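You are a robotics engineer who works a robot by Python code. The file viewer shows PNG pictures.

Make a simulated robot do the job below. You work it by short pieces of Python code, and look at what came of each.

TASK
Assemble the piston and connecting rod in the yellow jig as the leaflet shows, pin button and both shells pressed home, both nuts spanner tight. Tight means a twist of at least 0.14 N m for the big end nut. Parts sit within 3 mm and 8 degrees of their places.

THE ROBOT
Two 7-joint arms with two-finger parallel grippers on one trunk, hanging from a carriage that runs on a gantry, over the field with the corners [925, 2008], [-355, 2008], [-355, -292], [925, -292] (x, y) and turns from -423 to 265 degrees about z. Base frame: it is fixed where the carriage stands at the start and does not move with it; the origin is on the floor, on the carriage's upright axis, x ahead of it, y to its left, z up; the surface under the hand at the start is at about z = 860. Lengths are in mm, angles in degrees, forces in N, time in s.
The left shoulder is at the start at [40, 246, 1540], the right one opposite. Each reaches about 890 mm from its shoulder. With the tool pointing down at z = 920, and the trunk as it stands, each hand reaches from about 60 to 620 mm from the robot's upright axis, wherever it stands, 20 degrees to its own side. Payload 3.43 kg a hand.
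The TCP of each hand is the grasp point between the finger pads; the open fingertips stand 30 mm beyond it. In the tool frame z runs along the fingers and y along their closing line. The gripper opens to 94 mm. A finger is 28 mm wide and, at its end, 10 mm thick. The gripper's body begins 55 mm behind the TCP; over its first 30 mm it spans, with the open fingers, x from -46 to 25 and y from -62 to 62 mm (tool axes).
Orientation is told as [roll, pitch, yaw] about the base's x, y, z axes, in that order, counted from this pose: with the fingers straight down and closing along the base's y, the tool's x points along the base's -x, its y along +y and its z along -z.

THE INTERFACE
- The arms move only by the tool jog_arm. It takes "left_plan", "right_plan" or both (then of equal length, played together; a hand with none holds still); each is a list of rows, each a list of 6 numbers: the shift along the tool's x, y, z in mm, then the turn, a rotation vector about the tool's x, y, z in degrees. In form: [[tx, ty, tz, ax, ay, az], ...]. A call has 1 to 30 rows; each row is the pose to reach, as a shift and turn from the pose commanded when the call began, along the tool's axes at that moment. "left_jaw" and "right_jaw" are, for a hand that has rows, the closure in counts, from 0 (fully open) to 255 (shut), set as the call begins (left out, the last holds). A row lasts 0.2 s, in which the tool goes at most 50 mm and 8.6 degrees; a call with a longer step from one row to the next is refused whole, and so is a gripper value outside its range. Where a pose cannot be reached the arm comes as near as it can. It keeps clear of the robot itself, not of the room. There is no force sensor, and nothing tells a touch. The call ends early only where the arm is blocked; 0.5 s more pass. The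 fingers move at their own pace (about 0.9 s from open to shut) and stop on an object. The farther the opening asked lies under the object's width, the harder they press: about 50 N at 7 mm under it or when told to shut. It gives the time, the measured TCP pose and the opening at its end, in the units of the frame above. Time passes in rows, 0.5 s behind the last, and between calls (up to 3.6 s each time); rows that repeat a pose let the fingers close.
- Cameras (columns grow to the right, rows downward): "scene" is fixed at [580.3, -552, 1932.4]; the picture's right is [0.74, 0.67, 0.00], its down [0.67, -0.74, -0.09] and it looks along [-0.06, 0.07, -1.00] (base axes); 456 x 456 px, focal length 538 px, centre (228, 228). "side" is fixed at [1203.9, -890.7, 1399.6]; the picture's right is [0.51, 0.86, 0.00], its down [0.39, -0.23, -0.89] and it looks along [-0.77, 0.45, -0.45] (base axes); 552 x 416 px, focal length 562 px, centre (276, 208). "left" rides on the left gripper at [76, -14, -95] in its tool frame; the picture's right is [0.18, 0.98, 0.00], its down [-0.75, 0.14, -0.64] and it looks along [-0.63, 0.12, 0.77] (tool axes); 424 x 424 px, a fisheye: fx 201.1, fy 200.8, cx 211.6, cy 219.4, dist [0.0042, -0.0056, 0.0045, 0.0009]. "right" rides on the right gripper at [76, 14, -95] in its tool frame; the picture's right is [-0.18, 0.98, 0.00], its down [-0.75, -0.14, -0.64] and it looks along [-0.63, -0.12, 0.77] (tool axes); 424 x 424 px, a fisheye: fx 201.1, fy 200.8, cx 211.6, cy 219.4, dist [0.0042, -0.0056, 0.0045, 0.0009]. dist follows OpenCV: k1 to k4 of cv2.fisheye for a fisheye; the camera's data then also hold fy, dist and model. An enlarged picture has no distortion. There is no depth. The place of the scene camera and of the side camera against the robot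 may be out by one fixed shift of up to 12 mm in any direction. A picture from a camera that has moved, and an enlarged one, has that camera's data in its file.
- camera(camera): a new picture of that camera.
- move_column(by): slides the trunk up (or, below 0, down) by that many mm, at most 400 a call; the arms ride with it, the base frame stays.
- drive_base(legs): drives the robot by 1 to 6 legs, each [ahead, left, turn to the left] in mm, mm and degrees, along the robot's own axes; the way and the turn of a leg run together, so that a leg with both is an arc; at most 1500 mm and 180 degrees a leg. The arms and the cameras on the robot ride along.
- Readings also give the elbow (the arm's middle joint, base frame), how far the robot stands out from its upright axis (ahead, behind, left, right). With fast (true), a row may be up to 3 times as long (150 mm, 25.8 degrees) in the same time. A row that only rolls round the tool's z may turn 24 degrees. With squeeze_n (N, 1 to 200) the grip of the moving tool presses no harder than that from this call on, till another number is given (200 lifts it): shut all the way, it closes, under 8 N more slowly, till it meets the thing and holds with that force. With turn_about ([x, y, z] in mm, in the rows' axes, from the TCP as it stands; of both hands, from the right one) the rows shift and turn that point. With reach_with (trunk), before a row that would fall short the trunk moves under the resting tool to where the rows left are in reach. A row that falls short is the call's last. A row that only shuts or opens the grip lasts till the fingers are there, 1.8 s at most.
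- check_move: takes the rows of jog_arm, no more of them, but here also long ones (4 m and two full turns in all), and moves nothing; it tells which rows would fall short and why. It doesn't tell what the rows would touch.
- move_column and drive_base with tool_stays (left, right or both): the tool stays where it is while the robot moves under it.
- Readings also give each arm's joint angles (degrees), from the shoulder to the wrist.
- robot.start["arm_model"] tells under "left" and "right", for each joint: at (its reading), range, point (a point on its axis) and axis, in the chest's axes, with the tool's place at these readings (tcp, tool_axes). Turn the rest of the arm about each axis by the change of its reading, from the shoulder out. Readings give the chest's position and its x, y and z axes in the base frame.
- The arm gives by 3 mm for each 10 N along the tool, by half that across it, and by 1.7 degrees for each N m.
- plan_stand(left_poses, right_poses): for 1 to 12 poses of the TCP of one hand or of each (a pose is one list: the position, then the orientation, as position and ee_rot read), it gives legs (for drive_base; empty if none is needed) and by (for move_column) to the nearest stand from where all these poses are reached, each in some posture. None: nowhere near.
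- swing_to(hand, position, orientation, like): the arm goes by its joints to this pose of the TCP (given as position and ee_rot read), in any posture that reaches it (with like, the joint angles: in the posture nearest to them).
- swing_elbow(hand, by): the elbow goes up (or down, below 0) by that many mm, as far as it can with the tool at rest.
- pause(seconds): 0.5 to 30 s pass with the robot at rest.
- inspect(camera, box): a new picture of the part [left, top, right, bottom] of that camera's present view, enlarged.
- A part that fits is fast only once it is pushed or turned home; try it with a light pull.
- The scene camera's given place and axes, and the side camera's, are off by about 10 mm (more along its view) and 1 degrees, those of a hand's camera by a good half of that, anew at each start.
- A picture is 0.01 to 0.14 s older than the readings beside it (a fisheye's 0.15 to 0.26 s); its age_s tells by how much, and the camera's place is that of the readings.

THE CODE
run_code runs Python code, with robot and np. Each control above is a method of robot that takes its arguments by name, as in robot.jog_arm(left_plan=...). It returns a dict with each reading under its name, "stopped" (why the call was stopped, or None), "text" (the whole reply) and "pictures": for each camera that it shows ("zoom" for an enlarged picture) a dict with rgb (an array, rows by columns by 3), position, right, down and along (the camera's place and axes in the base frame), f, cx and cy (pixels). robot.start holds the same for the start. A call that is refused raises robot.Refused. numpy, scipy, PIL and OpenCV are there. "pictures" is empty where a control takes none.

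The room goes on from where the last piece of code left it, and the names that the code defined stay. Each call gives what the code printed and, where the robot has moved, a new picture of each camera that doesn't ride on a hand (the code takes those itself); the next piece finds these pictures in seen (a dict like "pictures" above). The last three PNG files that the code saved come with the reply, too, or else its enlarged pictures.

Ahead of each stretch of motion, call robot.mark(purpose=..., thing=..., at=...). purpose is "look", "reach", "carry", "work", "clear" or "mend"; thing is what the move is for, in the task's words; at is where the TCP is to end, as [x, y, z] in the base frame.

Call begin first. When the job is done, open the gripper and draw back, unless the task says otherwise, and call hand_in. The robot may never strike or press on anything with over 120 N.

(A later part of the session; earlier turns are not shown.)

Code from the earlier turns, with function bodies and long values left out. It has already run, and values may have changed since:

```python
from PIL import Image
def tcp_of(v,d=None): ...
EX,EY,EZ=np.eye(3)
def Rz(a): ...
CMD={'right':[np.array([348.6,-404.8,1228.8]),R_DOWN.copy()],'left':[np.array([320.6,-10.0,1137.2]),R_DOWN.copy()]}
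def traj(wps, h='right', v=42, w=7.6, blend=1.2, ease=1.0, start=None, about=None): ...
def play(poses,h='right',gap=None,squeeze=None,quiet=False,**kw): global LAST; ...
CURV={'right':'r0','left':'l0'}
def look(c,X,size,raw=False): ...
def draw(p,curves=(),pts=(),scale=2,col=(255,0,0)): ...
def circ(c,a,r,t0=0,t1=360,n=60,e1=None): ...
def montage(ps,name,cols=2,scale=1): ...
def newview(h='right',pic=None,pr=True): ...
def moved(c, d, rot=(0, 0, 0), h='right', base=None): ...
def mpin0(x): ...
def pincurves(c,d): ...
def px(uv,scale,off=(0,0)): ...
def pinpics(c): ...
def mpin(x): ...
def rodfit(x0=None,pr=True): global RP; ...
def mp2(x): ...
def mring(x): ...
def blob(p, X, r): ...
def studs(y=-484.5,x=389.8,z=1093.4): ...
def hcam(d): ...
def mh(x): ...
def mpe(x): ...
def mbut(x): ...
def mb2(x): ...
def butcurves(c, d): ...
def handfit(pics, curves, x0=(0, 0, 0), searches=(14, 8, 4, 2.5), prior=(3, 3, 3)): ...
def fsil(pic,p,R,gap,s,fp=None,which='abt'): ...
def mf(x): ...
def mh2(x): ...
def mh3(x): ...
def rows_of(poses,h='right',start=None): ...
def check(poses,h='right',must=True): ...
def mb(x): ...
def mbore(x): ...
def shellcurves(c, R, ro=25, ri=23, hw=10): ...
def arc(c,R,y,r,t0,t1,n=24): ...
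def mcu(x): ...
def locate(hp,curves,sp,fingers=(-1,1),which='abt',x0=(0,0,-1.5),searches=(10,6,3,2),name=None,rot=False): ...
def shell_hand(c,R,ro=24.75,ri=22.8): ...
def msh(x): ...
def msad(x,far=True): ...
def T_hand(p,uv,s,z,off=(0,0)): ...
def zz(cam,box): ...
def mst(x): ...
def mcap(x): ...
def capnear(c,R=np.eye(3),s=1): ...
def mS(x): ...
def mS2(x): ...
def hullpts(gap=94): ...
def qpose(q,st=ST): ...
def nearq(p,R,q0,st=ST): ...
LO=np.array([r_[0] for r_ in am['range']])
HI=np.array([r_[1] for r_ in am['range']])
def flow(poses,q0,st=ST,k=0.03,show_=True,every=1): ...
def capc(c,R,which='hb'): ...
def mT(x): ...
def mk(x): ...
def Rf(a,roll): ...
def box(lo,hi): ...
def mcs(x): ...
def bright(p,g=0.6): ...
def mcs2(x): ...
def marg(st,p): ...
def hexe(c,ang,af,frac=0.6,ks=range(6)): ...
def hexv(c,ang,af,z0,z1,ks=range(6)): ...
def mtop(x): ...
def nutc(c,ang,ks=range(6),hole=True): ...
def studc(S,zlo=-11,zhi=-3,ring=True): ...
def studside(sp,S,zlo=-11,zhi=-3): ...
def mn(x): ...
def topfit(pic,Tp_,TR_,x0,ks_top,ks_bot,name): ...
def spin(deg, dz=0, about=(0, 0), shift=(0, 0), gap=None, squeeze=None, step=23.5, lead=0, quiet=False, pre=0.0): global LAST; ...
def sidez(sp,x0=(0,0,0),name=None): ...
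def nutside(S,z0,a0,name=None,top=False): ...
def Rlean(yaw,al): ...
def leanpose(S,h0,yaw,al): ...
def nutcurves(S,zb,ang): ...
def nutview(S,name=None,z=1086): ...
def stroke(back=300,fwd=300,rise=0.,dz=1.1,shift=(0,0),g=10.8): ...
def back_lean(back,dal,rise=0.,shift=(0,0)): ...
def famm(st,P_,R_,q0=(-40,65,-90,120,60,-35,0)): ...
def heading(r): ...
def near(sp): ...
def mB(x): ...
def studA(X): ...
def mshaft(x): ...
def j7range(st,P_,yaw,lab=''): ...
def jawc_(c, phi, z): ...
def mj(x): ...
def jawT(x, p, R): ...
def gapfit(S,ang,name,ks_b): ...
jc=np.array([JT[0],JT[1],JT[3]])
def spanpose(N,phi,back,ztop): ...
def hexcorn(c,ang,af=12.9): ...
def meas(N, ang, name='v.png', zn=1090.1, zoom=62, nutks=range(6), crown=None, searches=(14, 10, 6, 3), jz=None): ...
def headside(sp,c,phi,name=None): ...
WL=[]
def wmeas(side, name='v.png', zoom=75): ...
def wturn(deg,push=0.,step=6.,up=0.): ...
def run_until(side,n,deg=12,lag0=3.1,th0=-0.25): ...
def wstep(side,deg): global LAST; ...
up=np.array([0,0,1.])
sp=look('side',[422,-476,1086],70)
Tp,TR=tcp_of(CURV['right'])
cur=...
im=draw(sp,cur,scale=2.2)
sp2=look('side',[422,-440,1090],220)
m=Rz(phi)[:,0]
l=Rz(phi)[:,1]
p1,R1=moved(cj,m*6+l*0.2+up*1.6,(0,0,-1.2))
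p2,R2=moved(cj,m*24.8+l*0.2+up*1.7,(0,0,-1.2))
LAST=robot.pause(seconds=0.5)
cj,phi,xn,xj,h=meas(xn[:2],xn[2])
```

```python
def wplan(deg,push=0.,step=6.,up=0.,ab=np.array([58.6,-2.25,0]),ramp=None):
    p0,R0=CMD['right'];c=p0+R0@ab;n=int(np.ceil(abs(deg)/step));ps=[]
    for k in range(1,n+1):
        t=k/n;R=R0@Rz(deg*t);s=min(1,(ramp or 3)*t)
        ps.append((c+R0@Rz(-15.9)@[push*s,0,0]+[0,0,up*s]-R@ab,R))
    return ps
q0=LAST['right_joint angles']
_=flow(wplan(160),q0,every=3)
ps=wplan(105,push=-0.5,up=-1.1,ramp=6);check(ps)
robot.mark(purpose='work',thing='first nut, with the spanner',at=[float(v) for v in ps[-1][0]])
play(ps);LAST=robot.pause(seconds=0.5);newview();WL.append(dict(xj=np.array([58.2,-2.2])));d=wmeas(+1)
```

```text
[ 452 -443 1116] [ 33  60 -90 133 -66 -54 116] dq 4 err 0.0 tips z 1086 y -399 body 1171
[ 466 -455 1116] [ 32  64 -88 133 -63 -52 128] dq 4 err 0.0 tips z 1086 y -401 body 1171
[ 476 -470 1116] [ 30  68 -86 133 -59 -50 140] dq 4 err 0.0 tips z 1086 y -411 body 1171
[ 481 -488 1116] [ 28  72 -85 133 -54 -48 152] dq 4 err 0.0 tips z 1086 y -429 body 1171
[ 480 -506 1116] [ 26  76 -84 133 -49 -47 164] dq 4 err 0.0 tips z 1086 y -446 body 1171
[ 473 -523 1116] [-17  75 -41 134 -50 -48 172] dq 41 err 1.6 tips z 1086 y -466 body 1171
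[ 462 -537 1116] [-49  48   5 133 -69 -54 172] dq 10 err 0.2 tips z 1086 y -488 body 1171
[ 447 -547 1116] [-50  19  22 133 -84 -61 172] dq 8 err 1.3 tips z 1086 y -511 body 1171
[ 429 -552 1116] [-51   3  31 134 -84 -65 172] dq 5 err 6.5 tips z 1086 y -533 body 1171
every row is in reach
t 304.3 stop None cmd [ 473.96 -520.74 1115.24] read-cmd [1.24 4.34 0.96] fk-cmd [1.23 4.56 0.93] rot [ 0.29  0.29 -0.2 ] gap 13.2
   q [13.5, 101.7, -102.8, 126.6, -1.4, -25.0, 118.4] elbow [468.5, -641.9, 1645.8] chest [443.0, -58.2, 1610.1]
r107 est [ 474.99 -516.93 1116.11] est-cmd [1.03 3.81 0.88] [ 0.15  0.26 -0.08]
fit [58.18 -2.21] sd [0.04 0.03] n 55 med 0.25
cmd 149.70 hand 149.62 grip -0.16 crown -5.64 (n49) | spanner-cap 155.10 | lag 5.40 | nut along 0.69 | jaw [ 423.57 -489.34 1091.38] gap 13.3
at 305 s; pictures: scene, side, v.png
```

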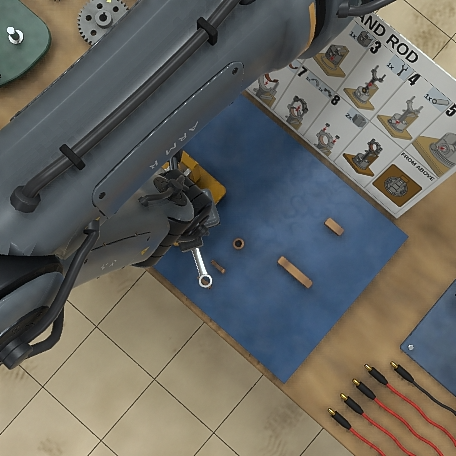

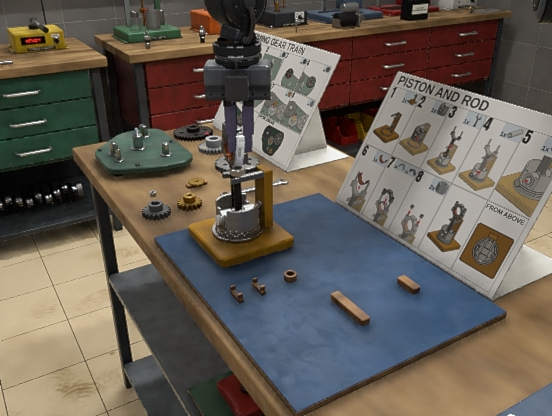

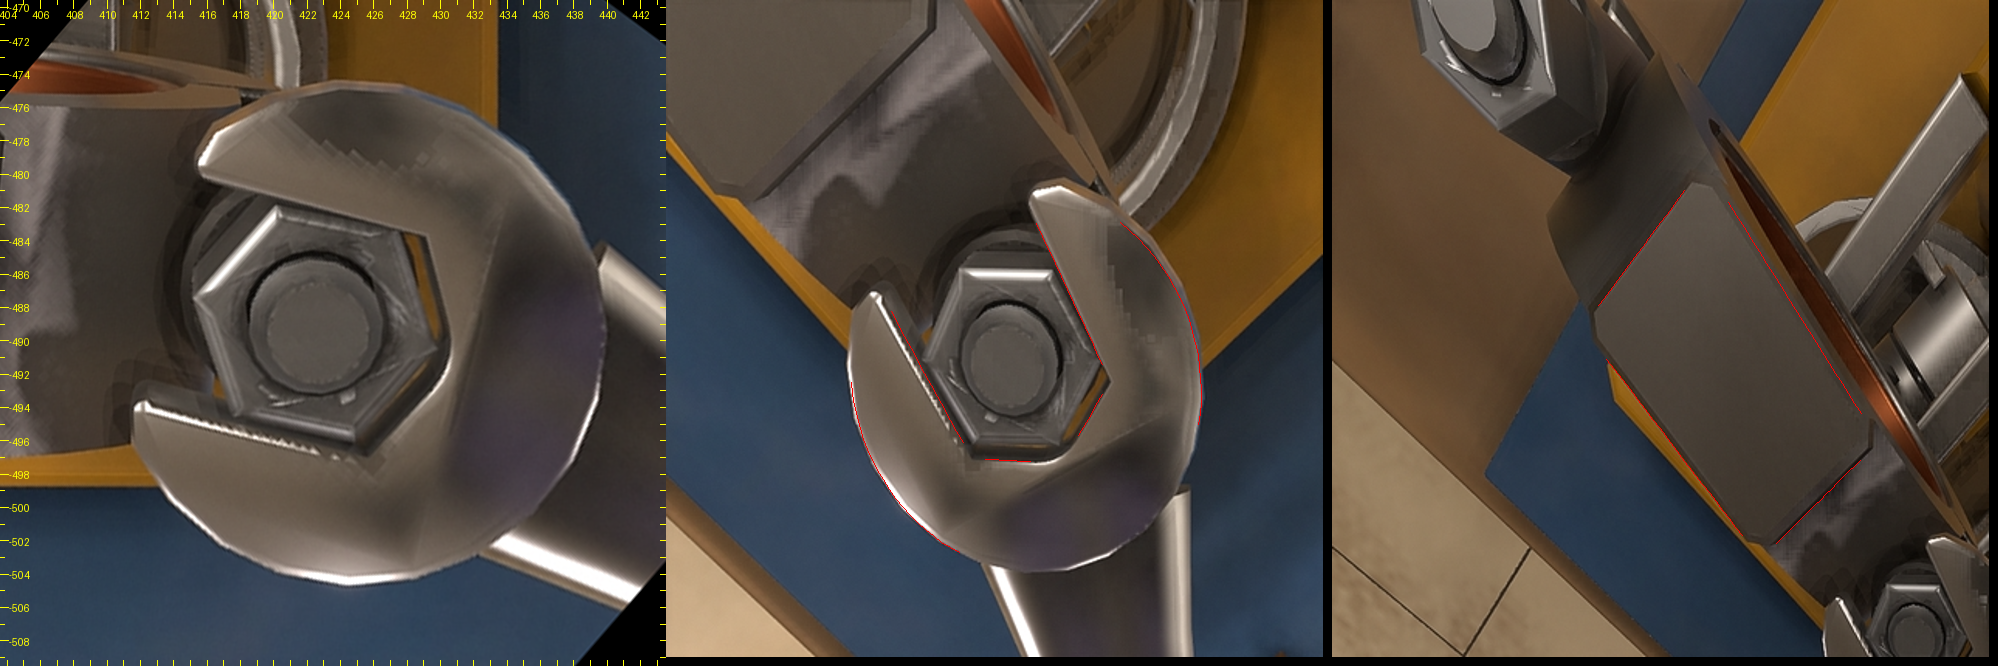

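```python
print(LAST['right_joint angles'],LO,HI)
ps=wplan(42);check(ps)
play(ps);LAST=robot.pause(seconds=0.5);newview();d=wmeas(+1)
```

```text
[13.5, 101.7, -102.8, 126.6, -1.4, -25.2, 118.3] [ -66.  -23. -147.    2.  -84. -115. -172.] [170. 147. 147. 144.  84. 115. 172.]
every row is in reach
t 306.5 stop None cmd [ 442.19 -548.26 1115.24] read-cmd [1.91 3.56 0.66] fk-cmd [1.36 4.63 0.99] rot [0.1  0.03 0.3 ] gap 13.3
   q [12.5, 103.1, -108.4, 123.1, 5.6, -20.1, 155.9] elbow [463.1, -644.7, 1655.6] chest [443.1, -58.2, 1610.1]
r108 est [ 444.2  -544.85 1115.91] est-cmd [2.01 3.4  0.67] [0.11 0.1  0.35]
fit [58.19 -2.23] sd [0.05 0.03] n 64 med 0.30
cmd 107.70 hand 108.05 grip -0.15 crown -5.61 (n52) | spanner-cap 113.52 | lag 5.82 | nut along 0.90 | jaw [ 424.01 -490.17 1091.02] gap 13.2
at 307 s; pictures: scene, side, v.png
```

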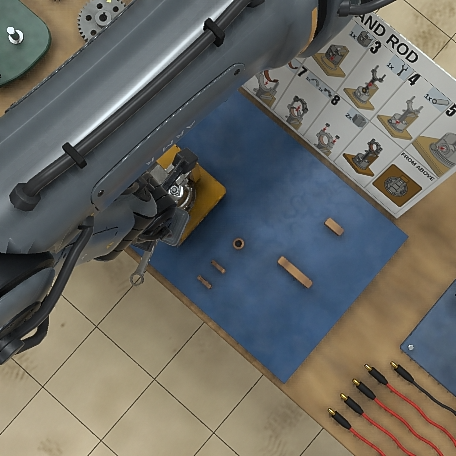

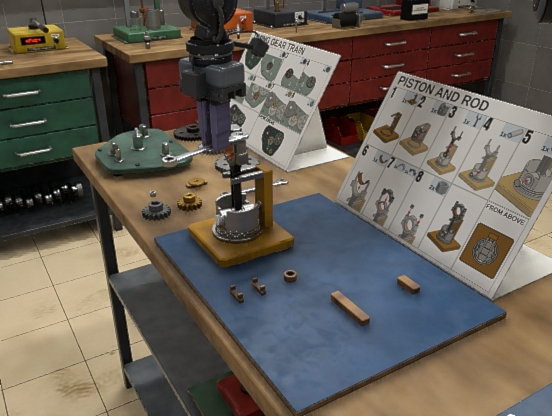

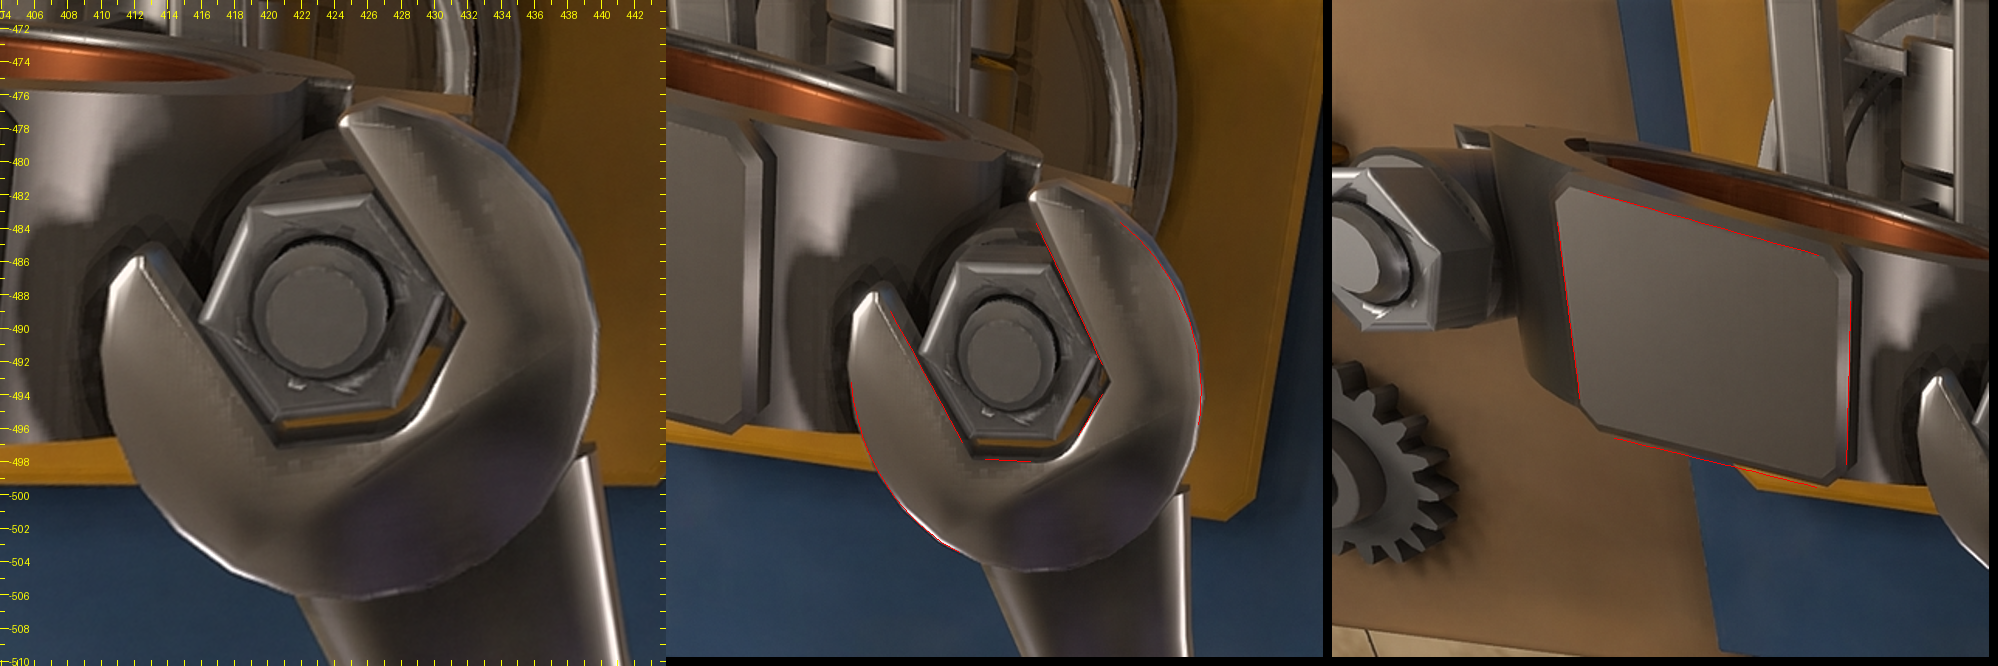

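```python
import io,contextlib
cj,phi,xn,xj,h=meas([423.2,-489.4],128.-30,name='m.png')
rel=(xn[2]+30-phi+30)%60-30
p0,R0=CMD['right'];ab=np.array([58.6,-2.25,0]);c=p0+R0@ab
bo=float(np.clip(rel,2.5,5))
def around(a,back,dz=0.,sh=np.zeros(3)):
    R=R0@Rz(-a);return c+sh+[0,0,dz]-R@ab-back*(R@Rz(-15.9)[:,0]),R
tr=[around(bo,0)]+[around(bo,b) for b in (4,10,16)]
n=16
for k in range(1,n+1):
    tr.append(around(bo+120*k/n,min(22,16+3*k),0.3*k/n,np.array([0.3,0.5,0])*k/n))
check(tr)
robot.mark(purpose='carry',thing='spanner, second bite on the first nut',at=[float(v) for v in tr[-1][0]])
play(tr);LAST=robot.pause(seconds=0.5);newview()
cj,phi,xn,xj,h=meas(xn[:2],xn[2])
```

```text
fit [ 58.17  -2.22 -15.75] sd [0.06 0.04 0.56] n 68 med 0.24
fit [ 423.12 -489.     95.89] sd [0.04 0.04 1.41] n 78 med 0.34
jaw [ 424.02 -490.19 1091.02] phi 123.80 nut [ 423.12 -489.     95.89] along 1.48 left 0.08 angle nut-jaw 2.09
every row is in reach
t 311.5 stop None cmd [ 467.23 -426.04 1115.54] read-cmd [0.77 3.94 0.86] fk-cmd [1.45 5.4  0.7 ] rot [0.14 0.01 0.1 ] gap 13.3
   q [4.6, 92.1, -98.4, 135.1, 5.1, -42.8, 35.8] elbow [479.0, -644.0, 1591.5] chest [443.0, -58.3, 1610.1]
r109 est [ 468.22 -421.9  1116.03] est-cmd [0.99 4.14 0.49] [ 0.11  0.04 -0.03]
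fit [ 58.68  -2.39 -15.47] sd [0.1  0.05 0.65] n 64 med 0.38
fit [ 422.51 -489.55   96.68] sd [0.04 0.04 1.29] n 82 med 0.48
jaw [ 432.45 -468.44 1090.92] phi -114.36 nut [ 422.51 -489.55   96.68] along 23.33 left -0.34 angle nut-jaw 1.03
at 312 s; pictures: scene, side, m.png, v.png
```

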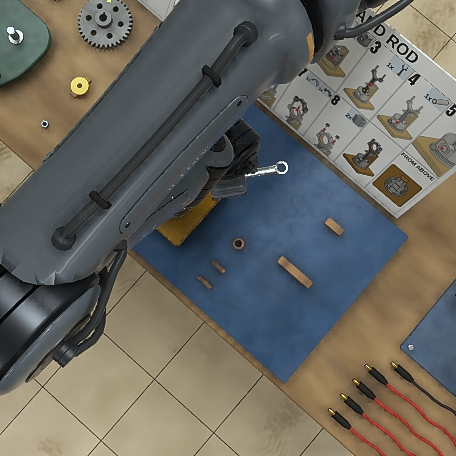

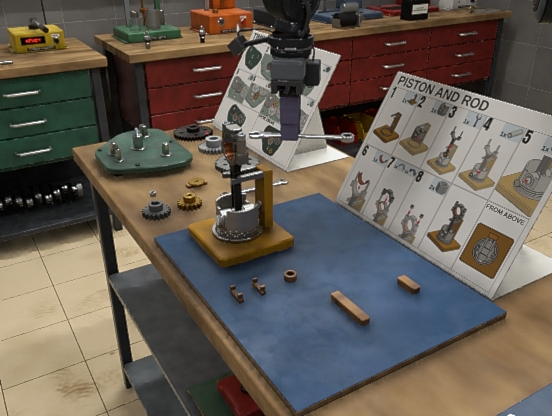

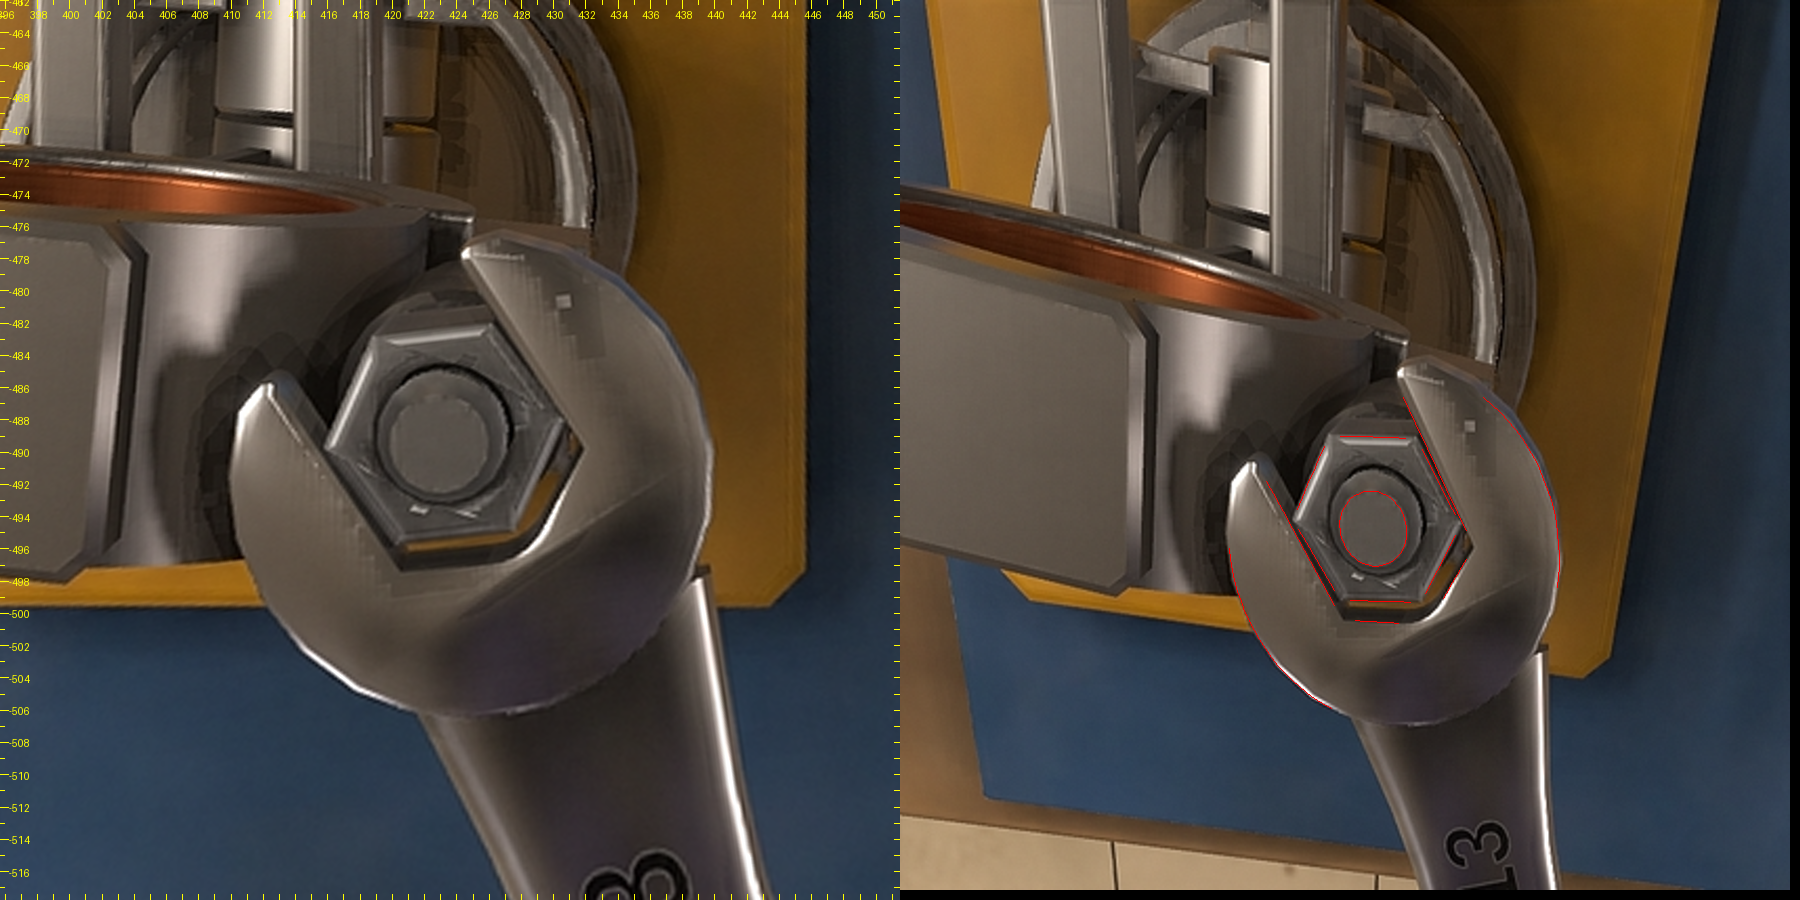

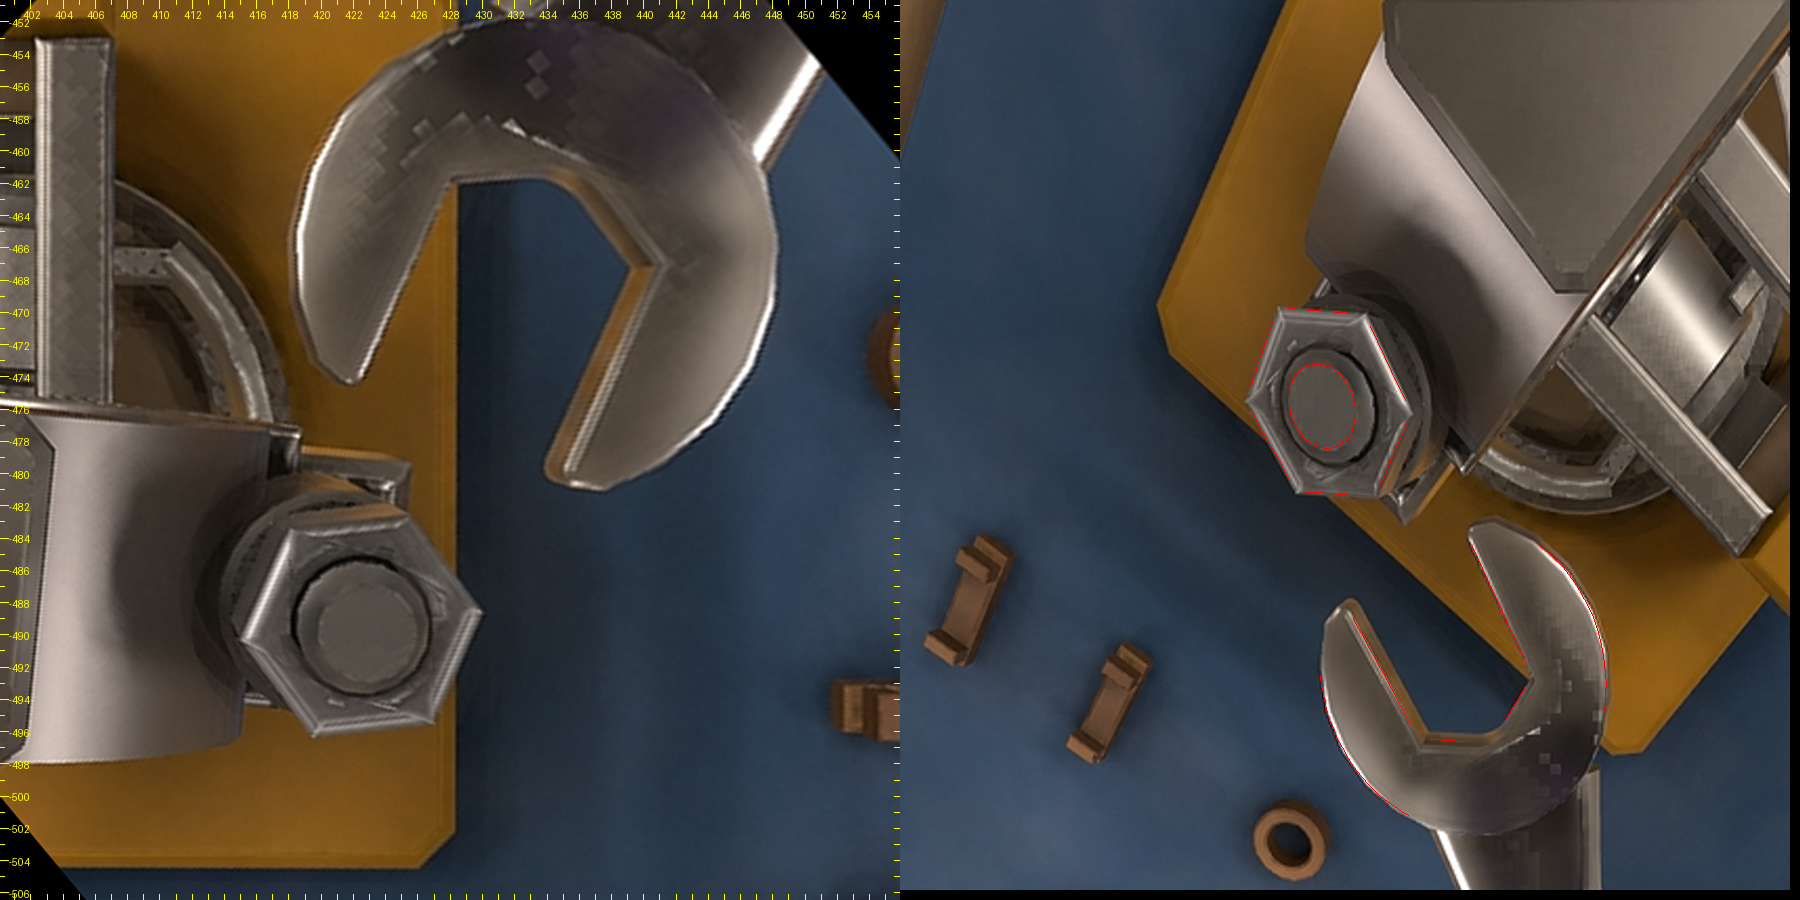

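```python
m=Rz(phi)[:,0];l=Rz(phi)[:,1]
p1,R1=moved(cj,m*6-l*0.3+up*0.3,(0,0,0.8));p2,R2=moved(cj,m*22.2-l*0.3+up*0.3,(0,0,0.8))
robot.mark(purpose='carry',thing='spanner, onto the first nut',at=[float(v) for v in p2])
play(traj([(p1,R1,6,7.6),(p2,R2,4.5,7.6)]));LAST=robot.pause(seconds=0.5);newview()
cj,phi,xn,xj,h=meas(xn[:2],xn[2],name='m.png')
al=(xn[:2]-cj[:2])@Rz(phi)[:2,0];lf=(xn[:2]-cj[:2])@Rz(phi)[:2,1]
if -0.8<al<2.2 and abs(lf)<0.7:
    ps=wplan(54,push=float(np.clip(al-0.9,-0.6,1)),up=float(np.clip(1091.3-cj[2],-1,1)),ramp=4);check(ps)
    robot.mark(purpose='work',thing='first nut, with the spanner',at=[float(v) for v in ps[-1][0]])
    play(ps);LAST=robot.pause(seconds=0.5);newview();d=wmeas(+1)
```

```text
t 313.6 stop None cmd [ 457.2  -445.66 1115.84] read-cmd [1.9  3.76 2.06] fk-cmd [0.4  4.06 1.19] rot [0.13 0.16 0.1 ] gap 13.3
   q [3.2, 94.6, -99.5, 133.6, 7.8, -38.6, 33.2] elbow [475.3, -649.4, 1608.5] chest [443.0, -58.3, 1610.1]
r110 est [ 458.15 -441.82 1117.33] est-cmd [0.95 3.83 1.49] [0.09 0.11 0.04]
fit [ 58.19  -2.16 -16.05] sd [0.06 0.04 0.51] n 72 med 0.22
fit [ 423.71 -489.28   96.98] sd [0.07 0.05 1.53] n 68 med 0.64
jaw [ 423.2  -488.39 1092.28] phi -112.91 nut [ 423.71 -489.28   96.98] along 0.62 left 0.82 angle nut-jaw -0.11
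at 314 s; pictures: scene, side, m.png
```

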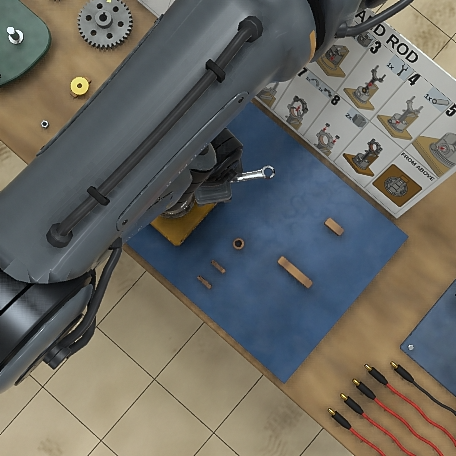

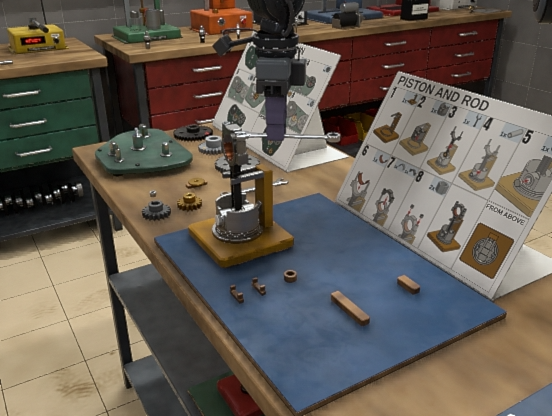

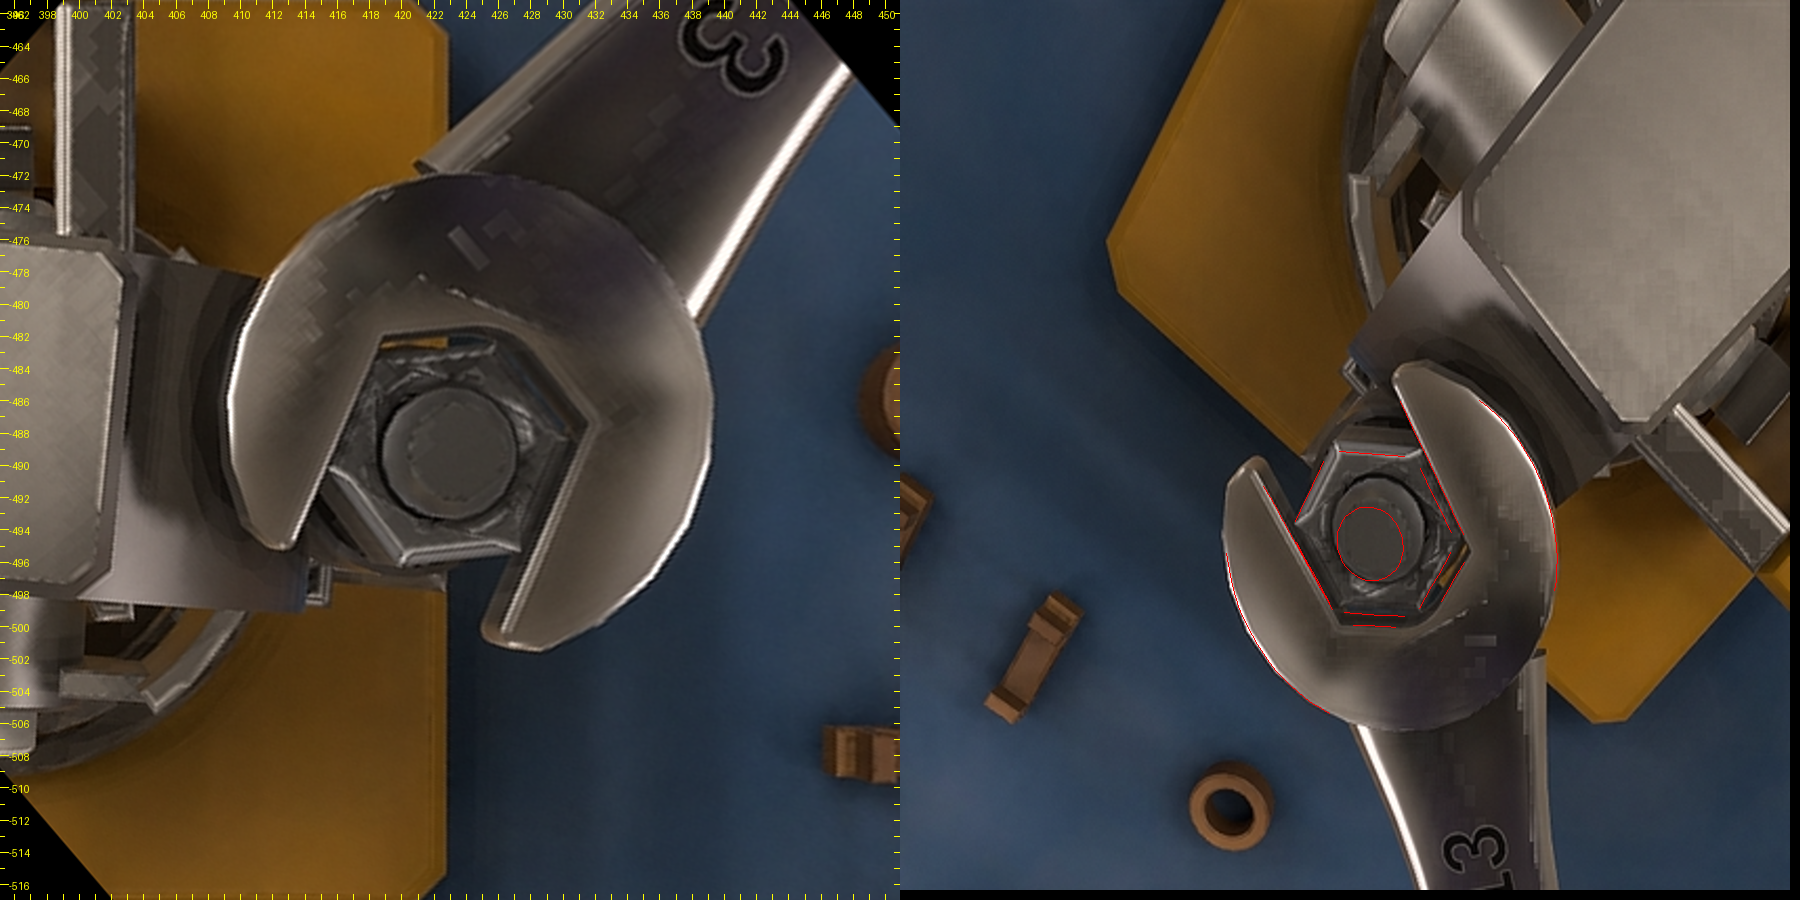

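```python
ps=wplan(54,push=0.,up=-0.9,ramp=4);check(ps)
robot.mark(purpose='work',thing='first nut, with the spanner',at=[float(v) for v in ps[-1][0]])
play(ps);LAST=robot.pause(seconds=0.5);newview();d=wmeas(+1)
```

```text
every row is in reach
t 316.3 stop None cmd [ 480.71 -493.44 1114.94] read-cmd [1.09 3.74 1.36] fk-cmd [0.23 5.69 1.32] rot [0.  0.  0.7] gap 13.3
   q [11.7, 99.6, -100.7, 129.8, -1.3, -30.4, 91.2] elbow [471.0, -642.8, 1635.7] chest [442.6, -57.8, 1609.0]
r111 est [ 480.89 -488.77 1116.41] est-cmd [0.19 4.66 1.47] [-0.04  0.05  0.51]
fit [58.08 -2.65] sd [0.04 0.03] n 64 med 0.23
cmd 177.00 hand 177.51 grip 0.27 crown -6.16 (n70) | spanner-cap 183.94 | lag 6.94 | nut along 1.15 | jaw [ 422.73 -488.91 1091.43] gap 13.3
at 317 s; pictures: scene, side, v.png
```

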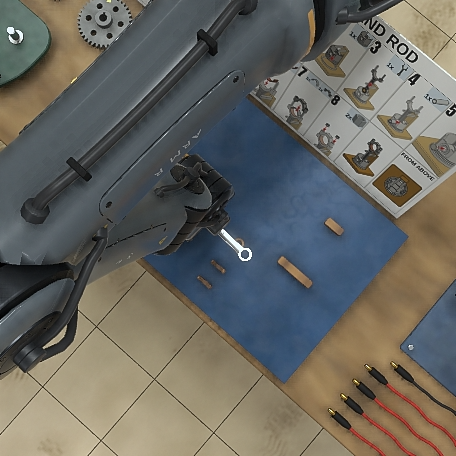

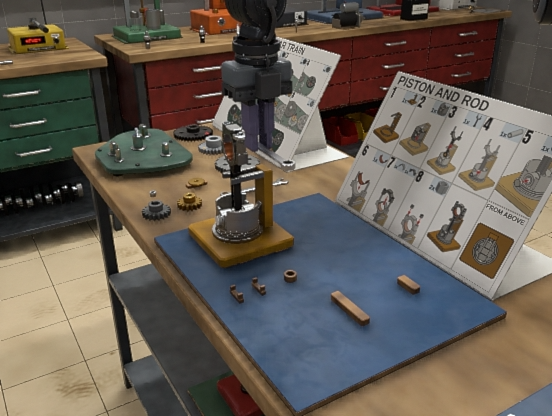

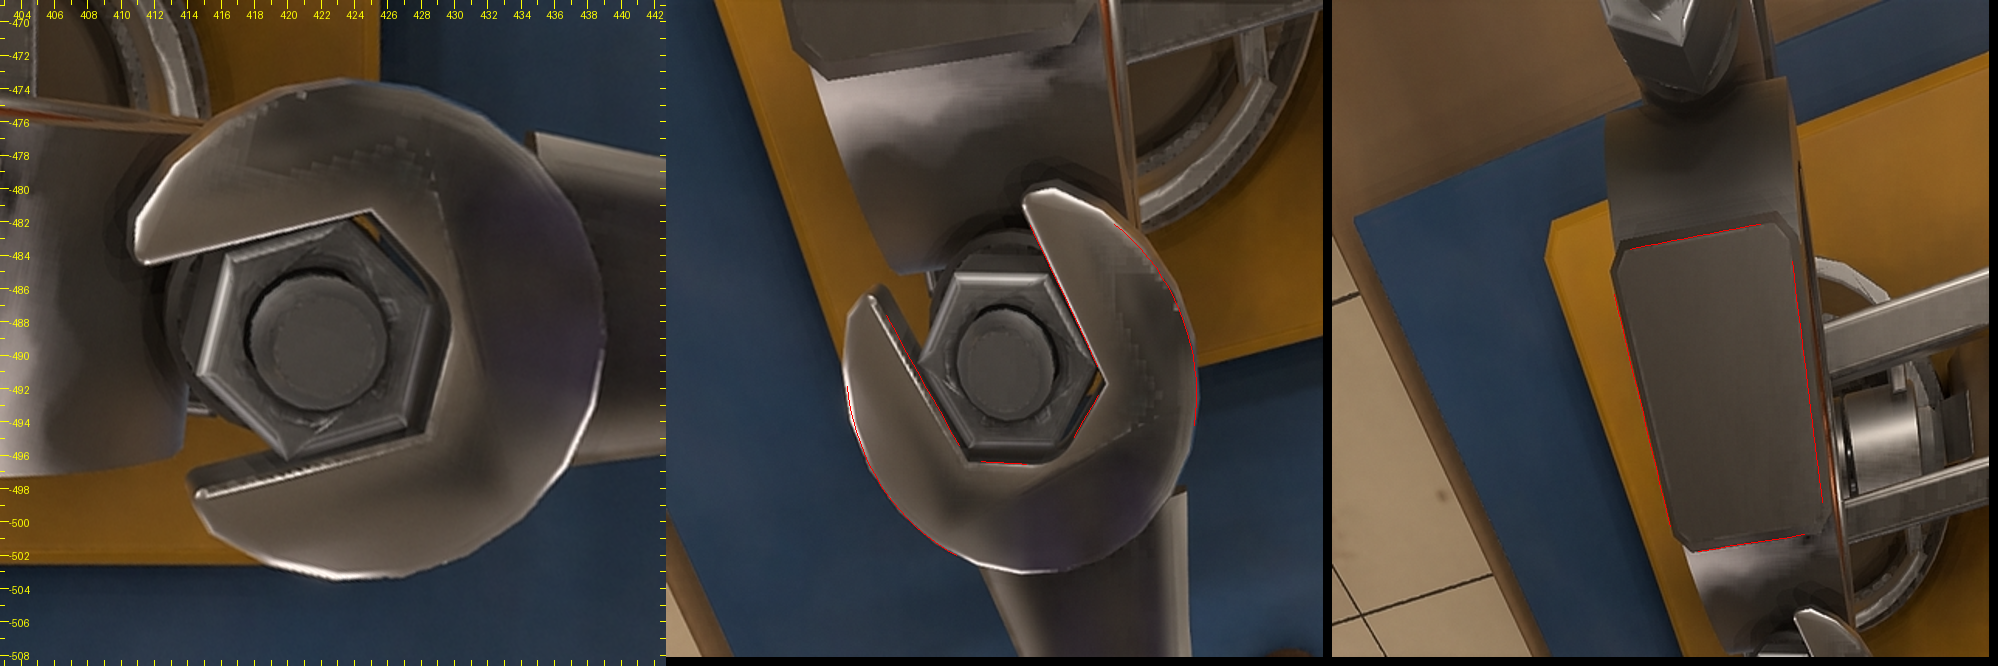

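```python
ps=wplan(26,step=5);play(ps);LAST=robot.pause(seconds=0.5);newview();d=wmeas(+1)
```

```text
t 318.4 stop None cmd [ 474.41 -519.06 1114.94] read-cmd [2.59 6.16 1.56] fk-cmd [1.45 5.83 1.08] rot [ 0.09 -0.05  0.9 ] gap 13.8
   q [11.9, 101.6, -101.7, 127.1, -0.4, -25.8, 115.9] elbow [465.0, -644.7, 1645.1] chest [442.7, -57.5, 1609.0]
r112 est [ 475.68 -513.26 1116.22] est-cmd [1.26 5.8  1.28] [-0.03 -0.23  0.73]
fit [57.92 -3.54] sd [0.04 0.03] n 59 med 0.24
cmd 151.00 hand 151.73 grip 1.15 crown -7.22 (n46) | spanner-cap 160.09 | lag 9.09 | nut along 1.73 | jaw [ 423.1  -488.95 1090.96] gap 13.8
at 319 s; pictures: scene, side, v.png
```

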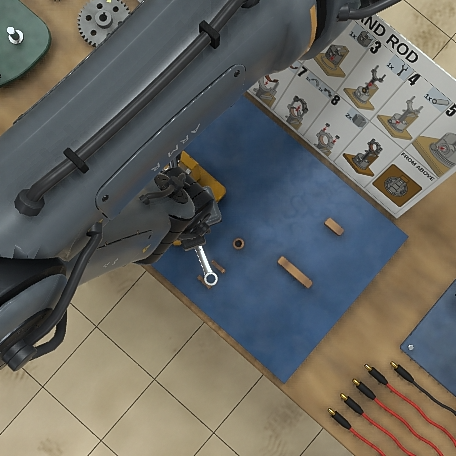

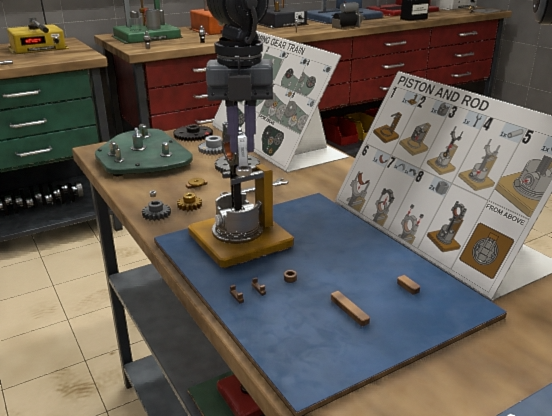

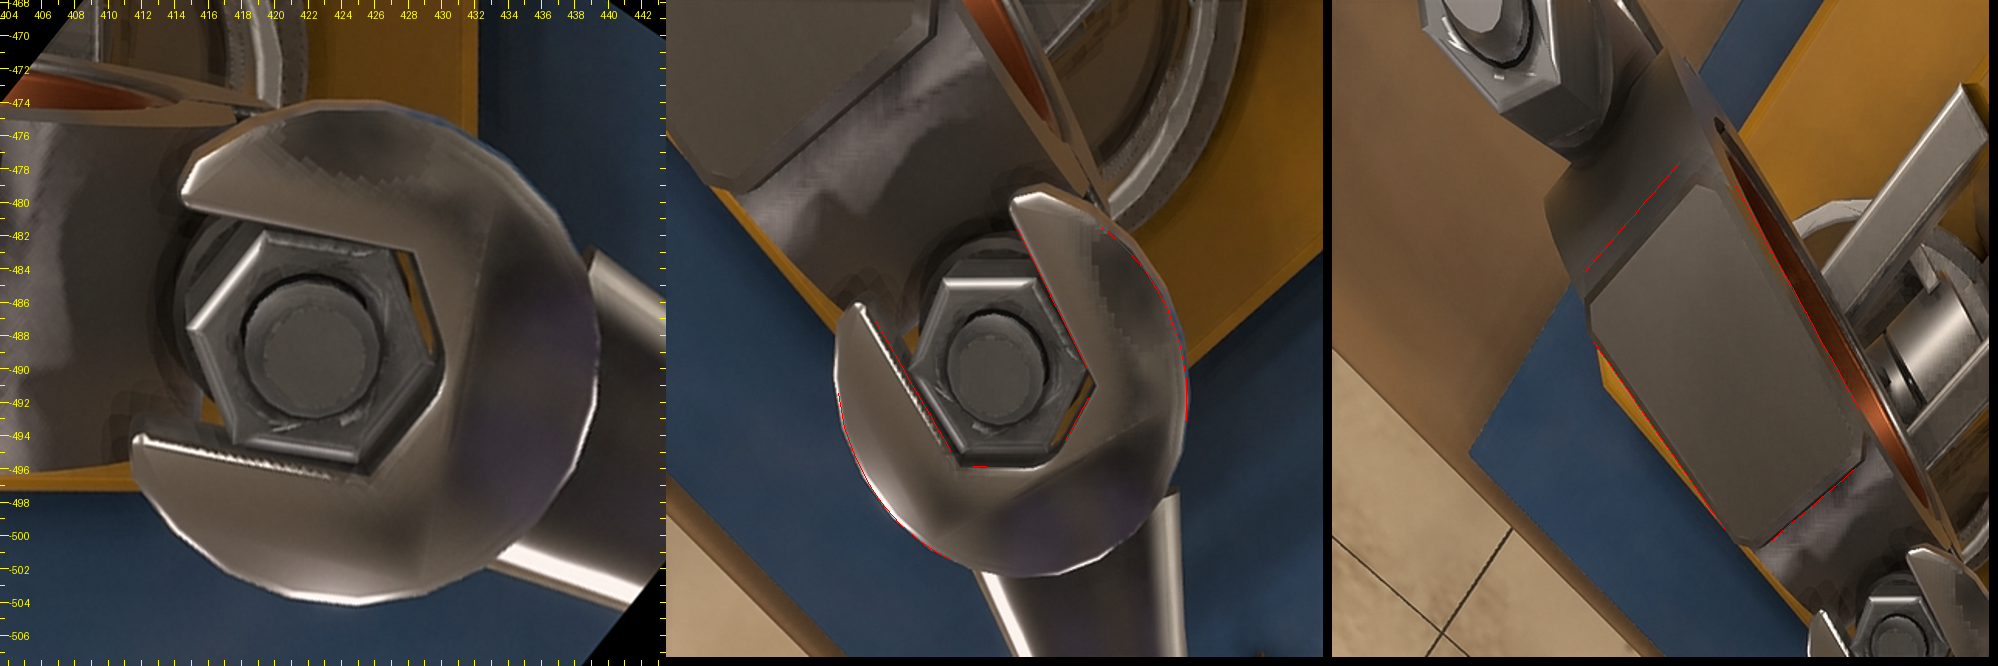

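```python
cj,phi,xn,xj,h=meas([422.3,-489.2],140.,name='m.png')
nA_before=(xn[2],WL[-1]['crown'][2])
p0,R0=CMD['right'];ab=np.array([58.6,-2.25,0]);c=p0+R0@ab
tr=[]
for k in range(1,6):
    t=k/5;R=R0@Rz(-14.*t);tr.append((c+np.array([-0.3,1.8,0])*max(0,(t-0.4)/0.6)-R@ab,R))
robot.mark(purpose='work',thing='connecting rod, squared in the jig',at=[float(v) for v in tr[-1][0]])
play(tr);LAST=robot.pause(seconds=0.5);newview();d=wmeas(+1);print(d['crown'])
cj,phi,xn,xj,h=meas([423,-487.5],xn[2]+6,name='m2.png')
```

```text
fit [ 57.9   -3.55 -17.77] sd [0.06 0.04 0.72] n 62 med 0.35
fit [ 422.97 -488.85  141.45] sd [0.06 0.07 2.24] n 59 med 0.98
jaw [ 423.1  -488.97 1090.96] phi 169.50 nut [ 422.97 -488.85  141.45] along 0.15 left -0.10 angle nut-jaw 1.95
t 320.1 stop None cmd [ 478.96 -503.81 1114.94] read-cmd [-0.06  4.91  1.06] fk-cmd [0.2  5.74 0.83] rot [-0.12 -0.07 -0.6 ] gap 13.6
   q [11.2, 100.3, -100.5, 128.7, -1.0, -28.7, 104.0] elbow [470.2, -644.6, 1639.8] chest [442.6, -57.8, 1609.1]
r113 est [ 478.42 -499.22 1115.48] est-cmd [-0.53  4.59  0.54] [-0.08  0.11 -0.47]
fit [58.08 -2.24] sd [0.04 0.03] n 56 med 0.29
cmd 165.00 hand 164.53 grip -0.13 crown -1.09 (n52) | spanner-cap 165.49 | lag 0.49 | nut along 1.83 | jaw [ 421.8  -485.91 1090.53] gap 13.6
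[ 386.29 -484.93   -1.09    1.13]
fit [ 58.09  -2.22 -16.59] sd [0.06 0.04 0.72] n 63 med 0.41
fit [ 421.62 -485.95  146.45] sd [0.07 0.06 2.3 ] n 49 med 0.64
jaw [ 421.8  -485.89 1090.53] phi -178.88 nut [ 421.62 -485.95  146.45] along 0.18 left 0.05 angle nut-jaw -4.67
at 321 s; pictures: scene, side, m.png, v.png, m2.png
```

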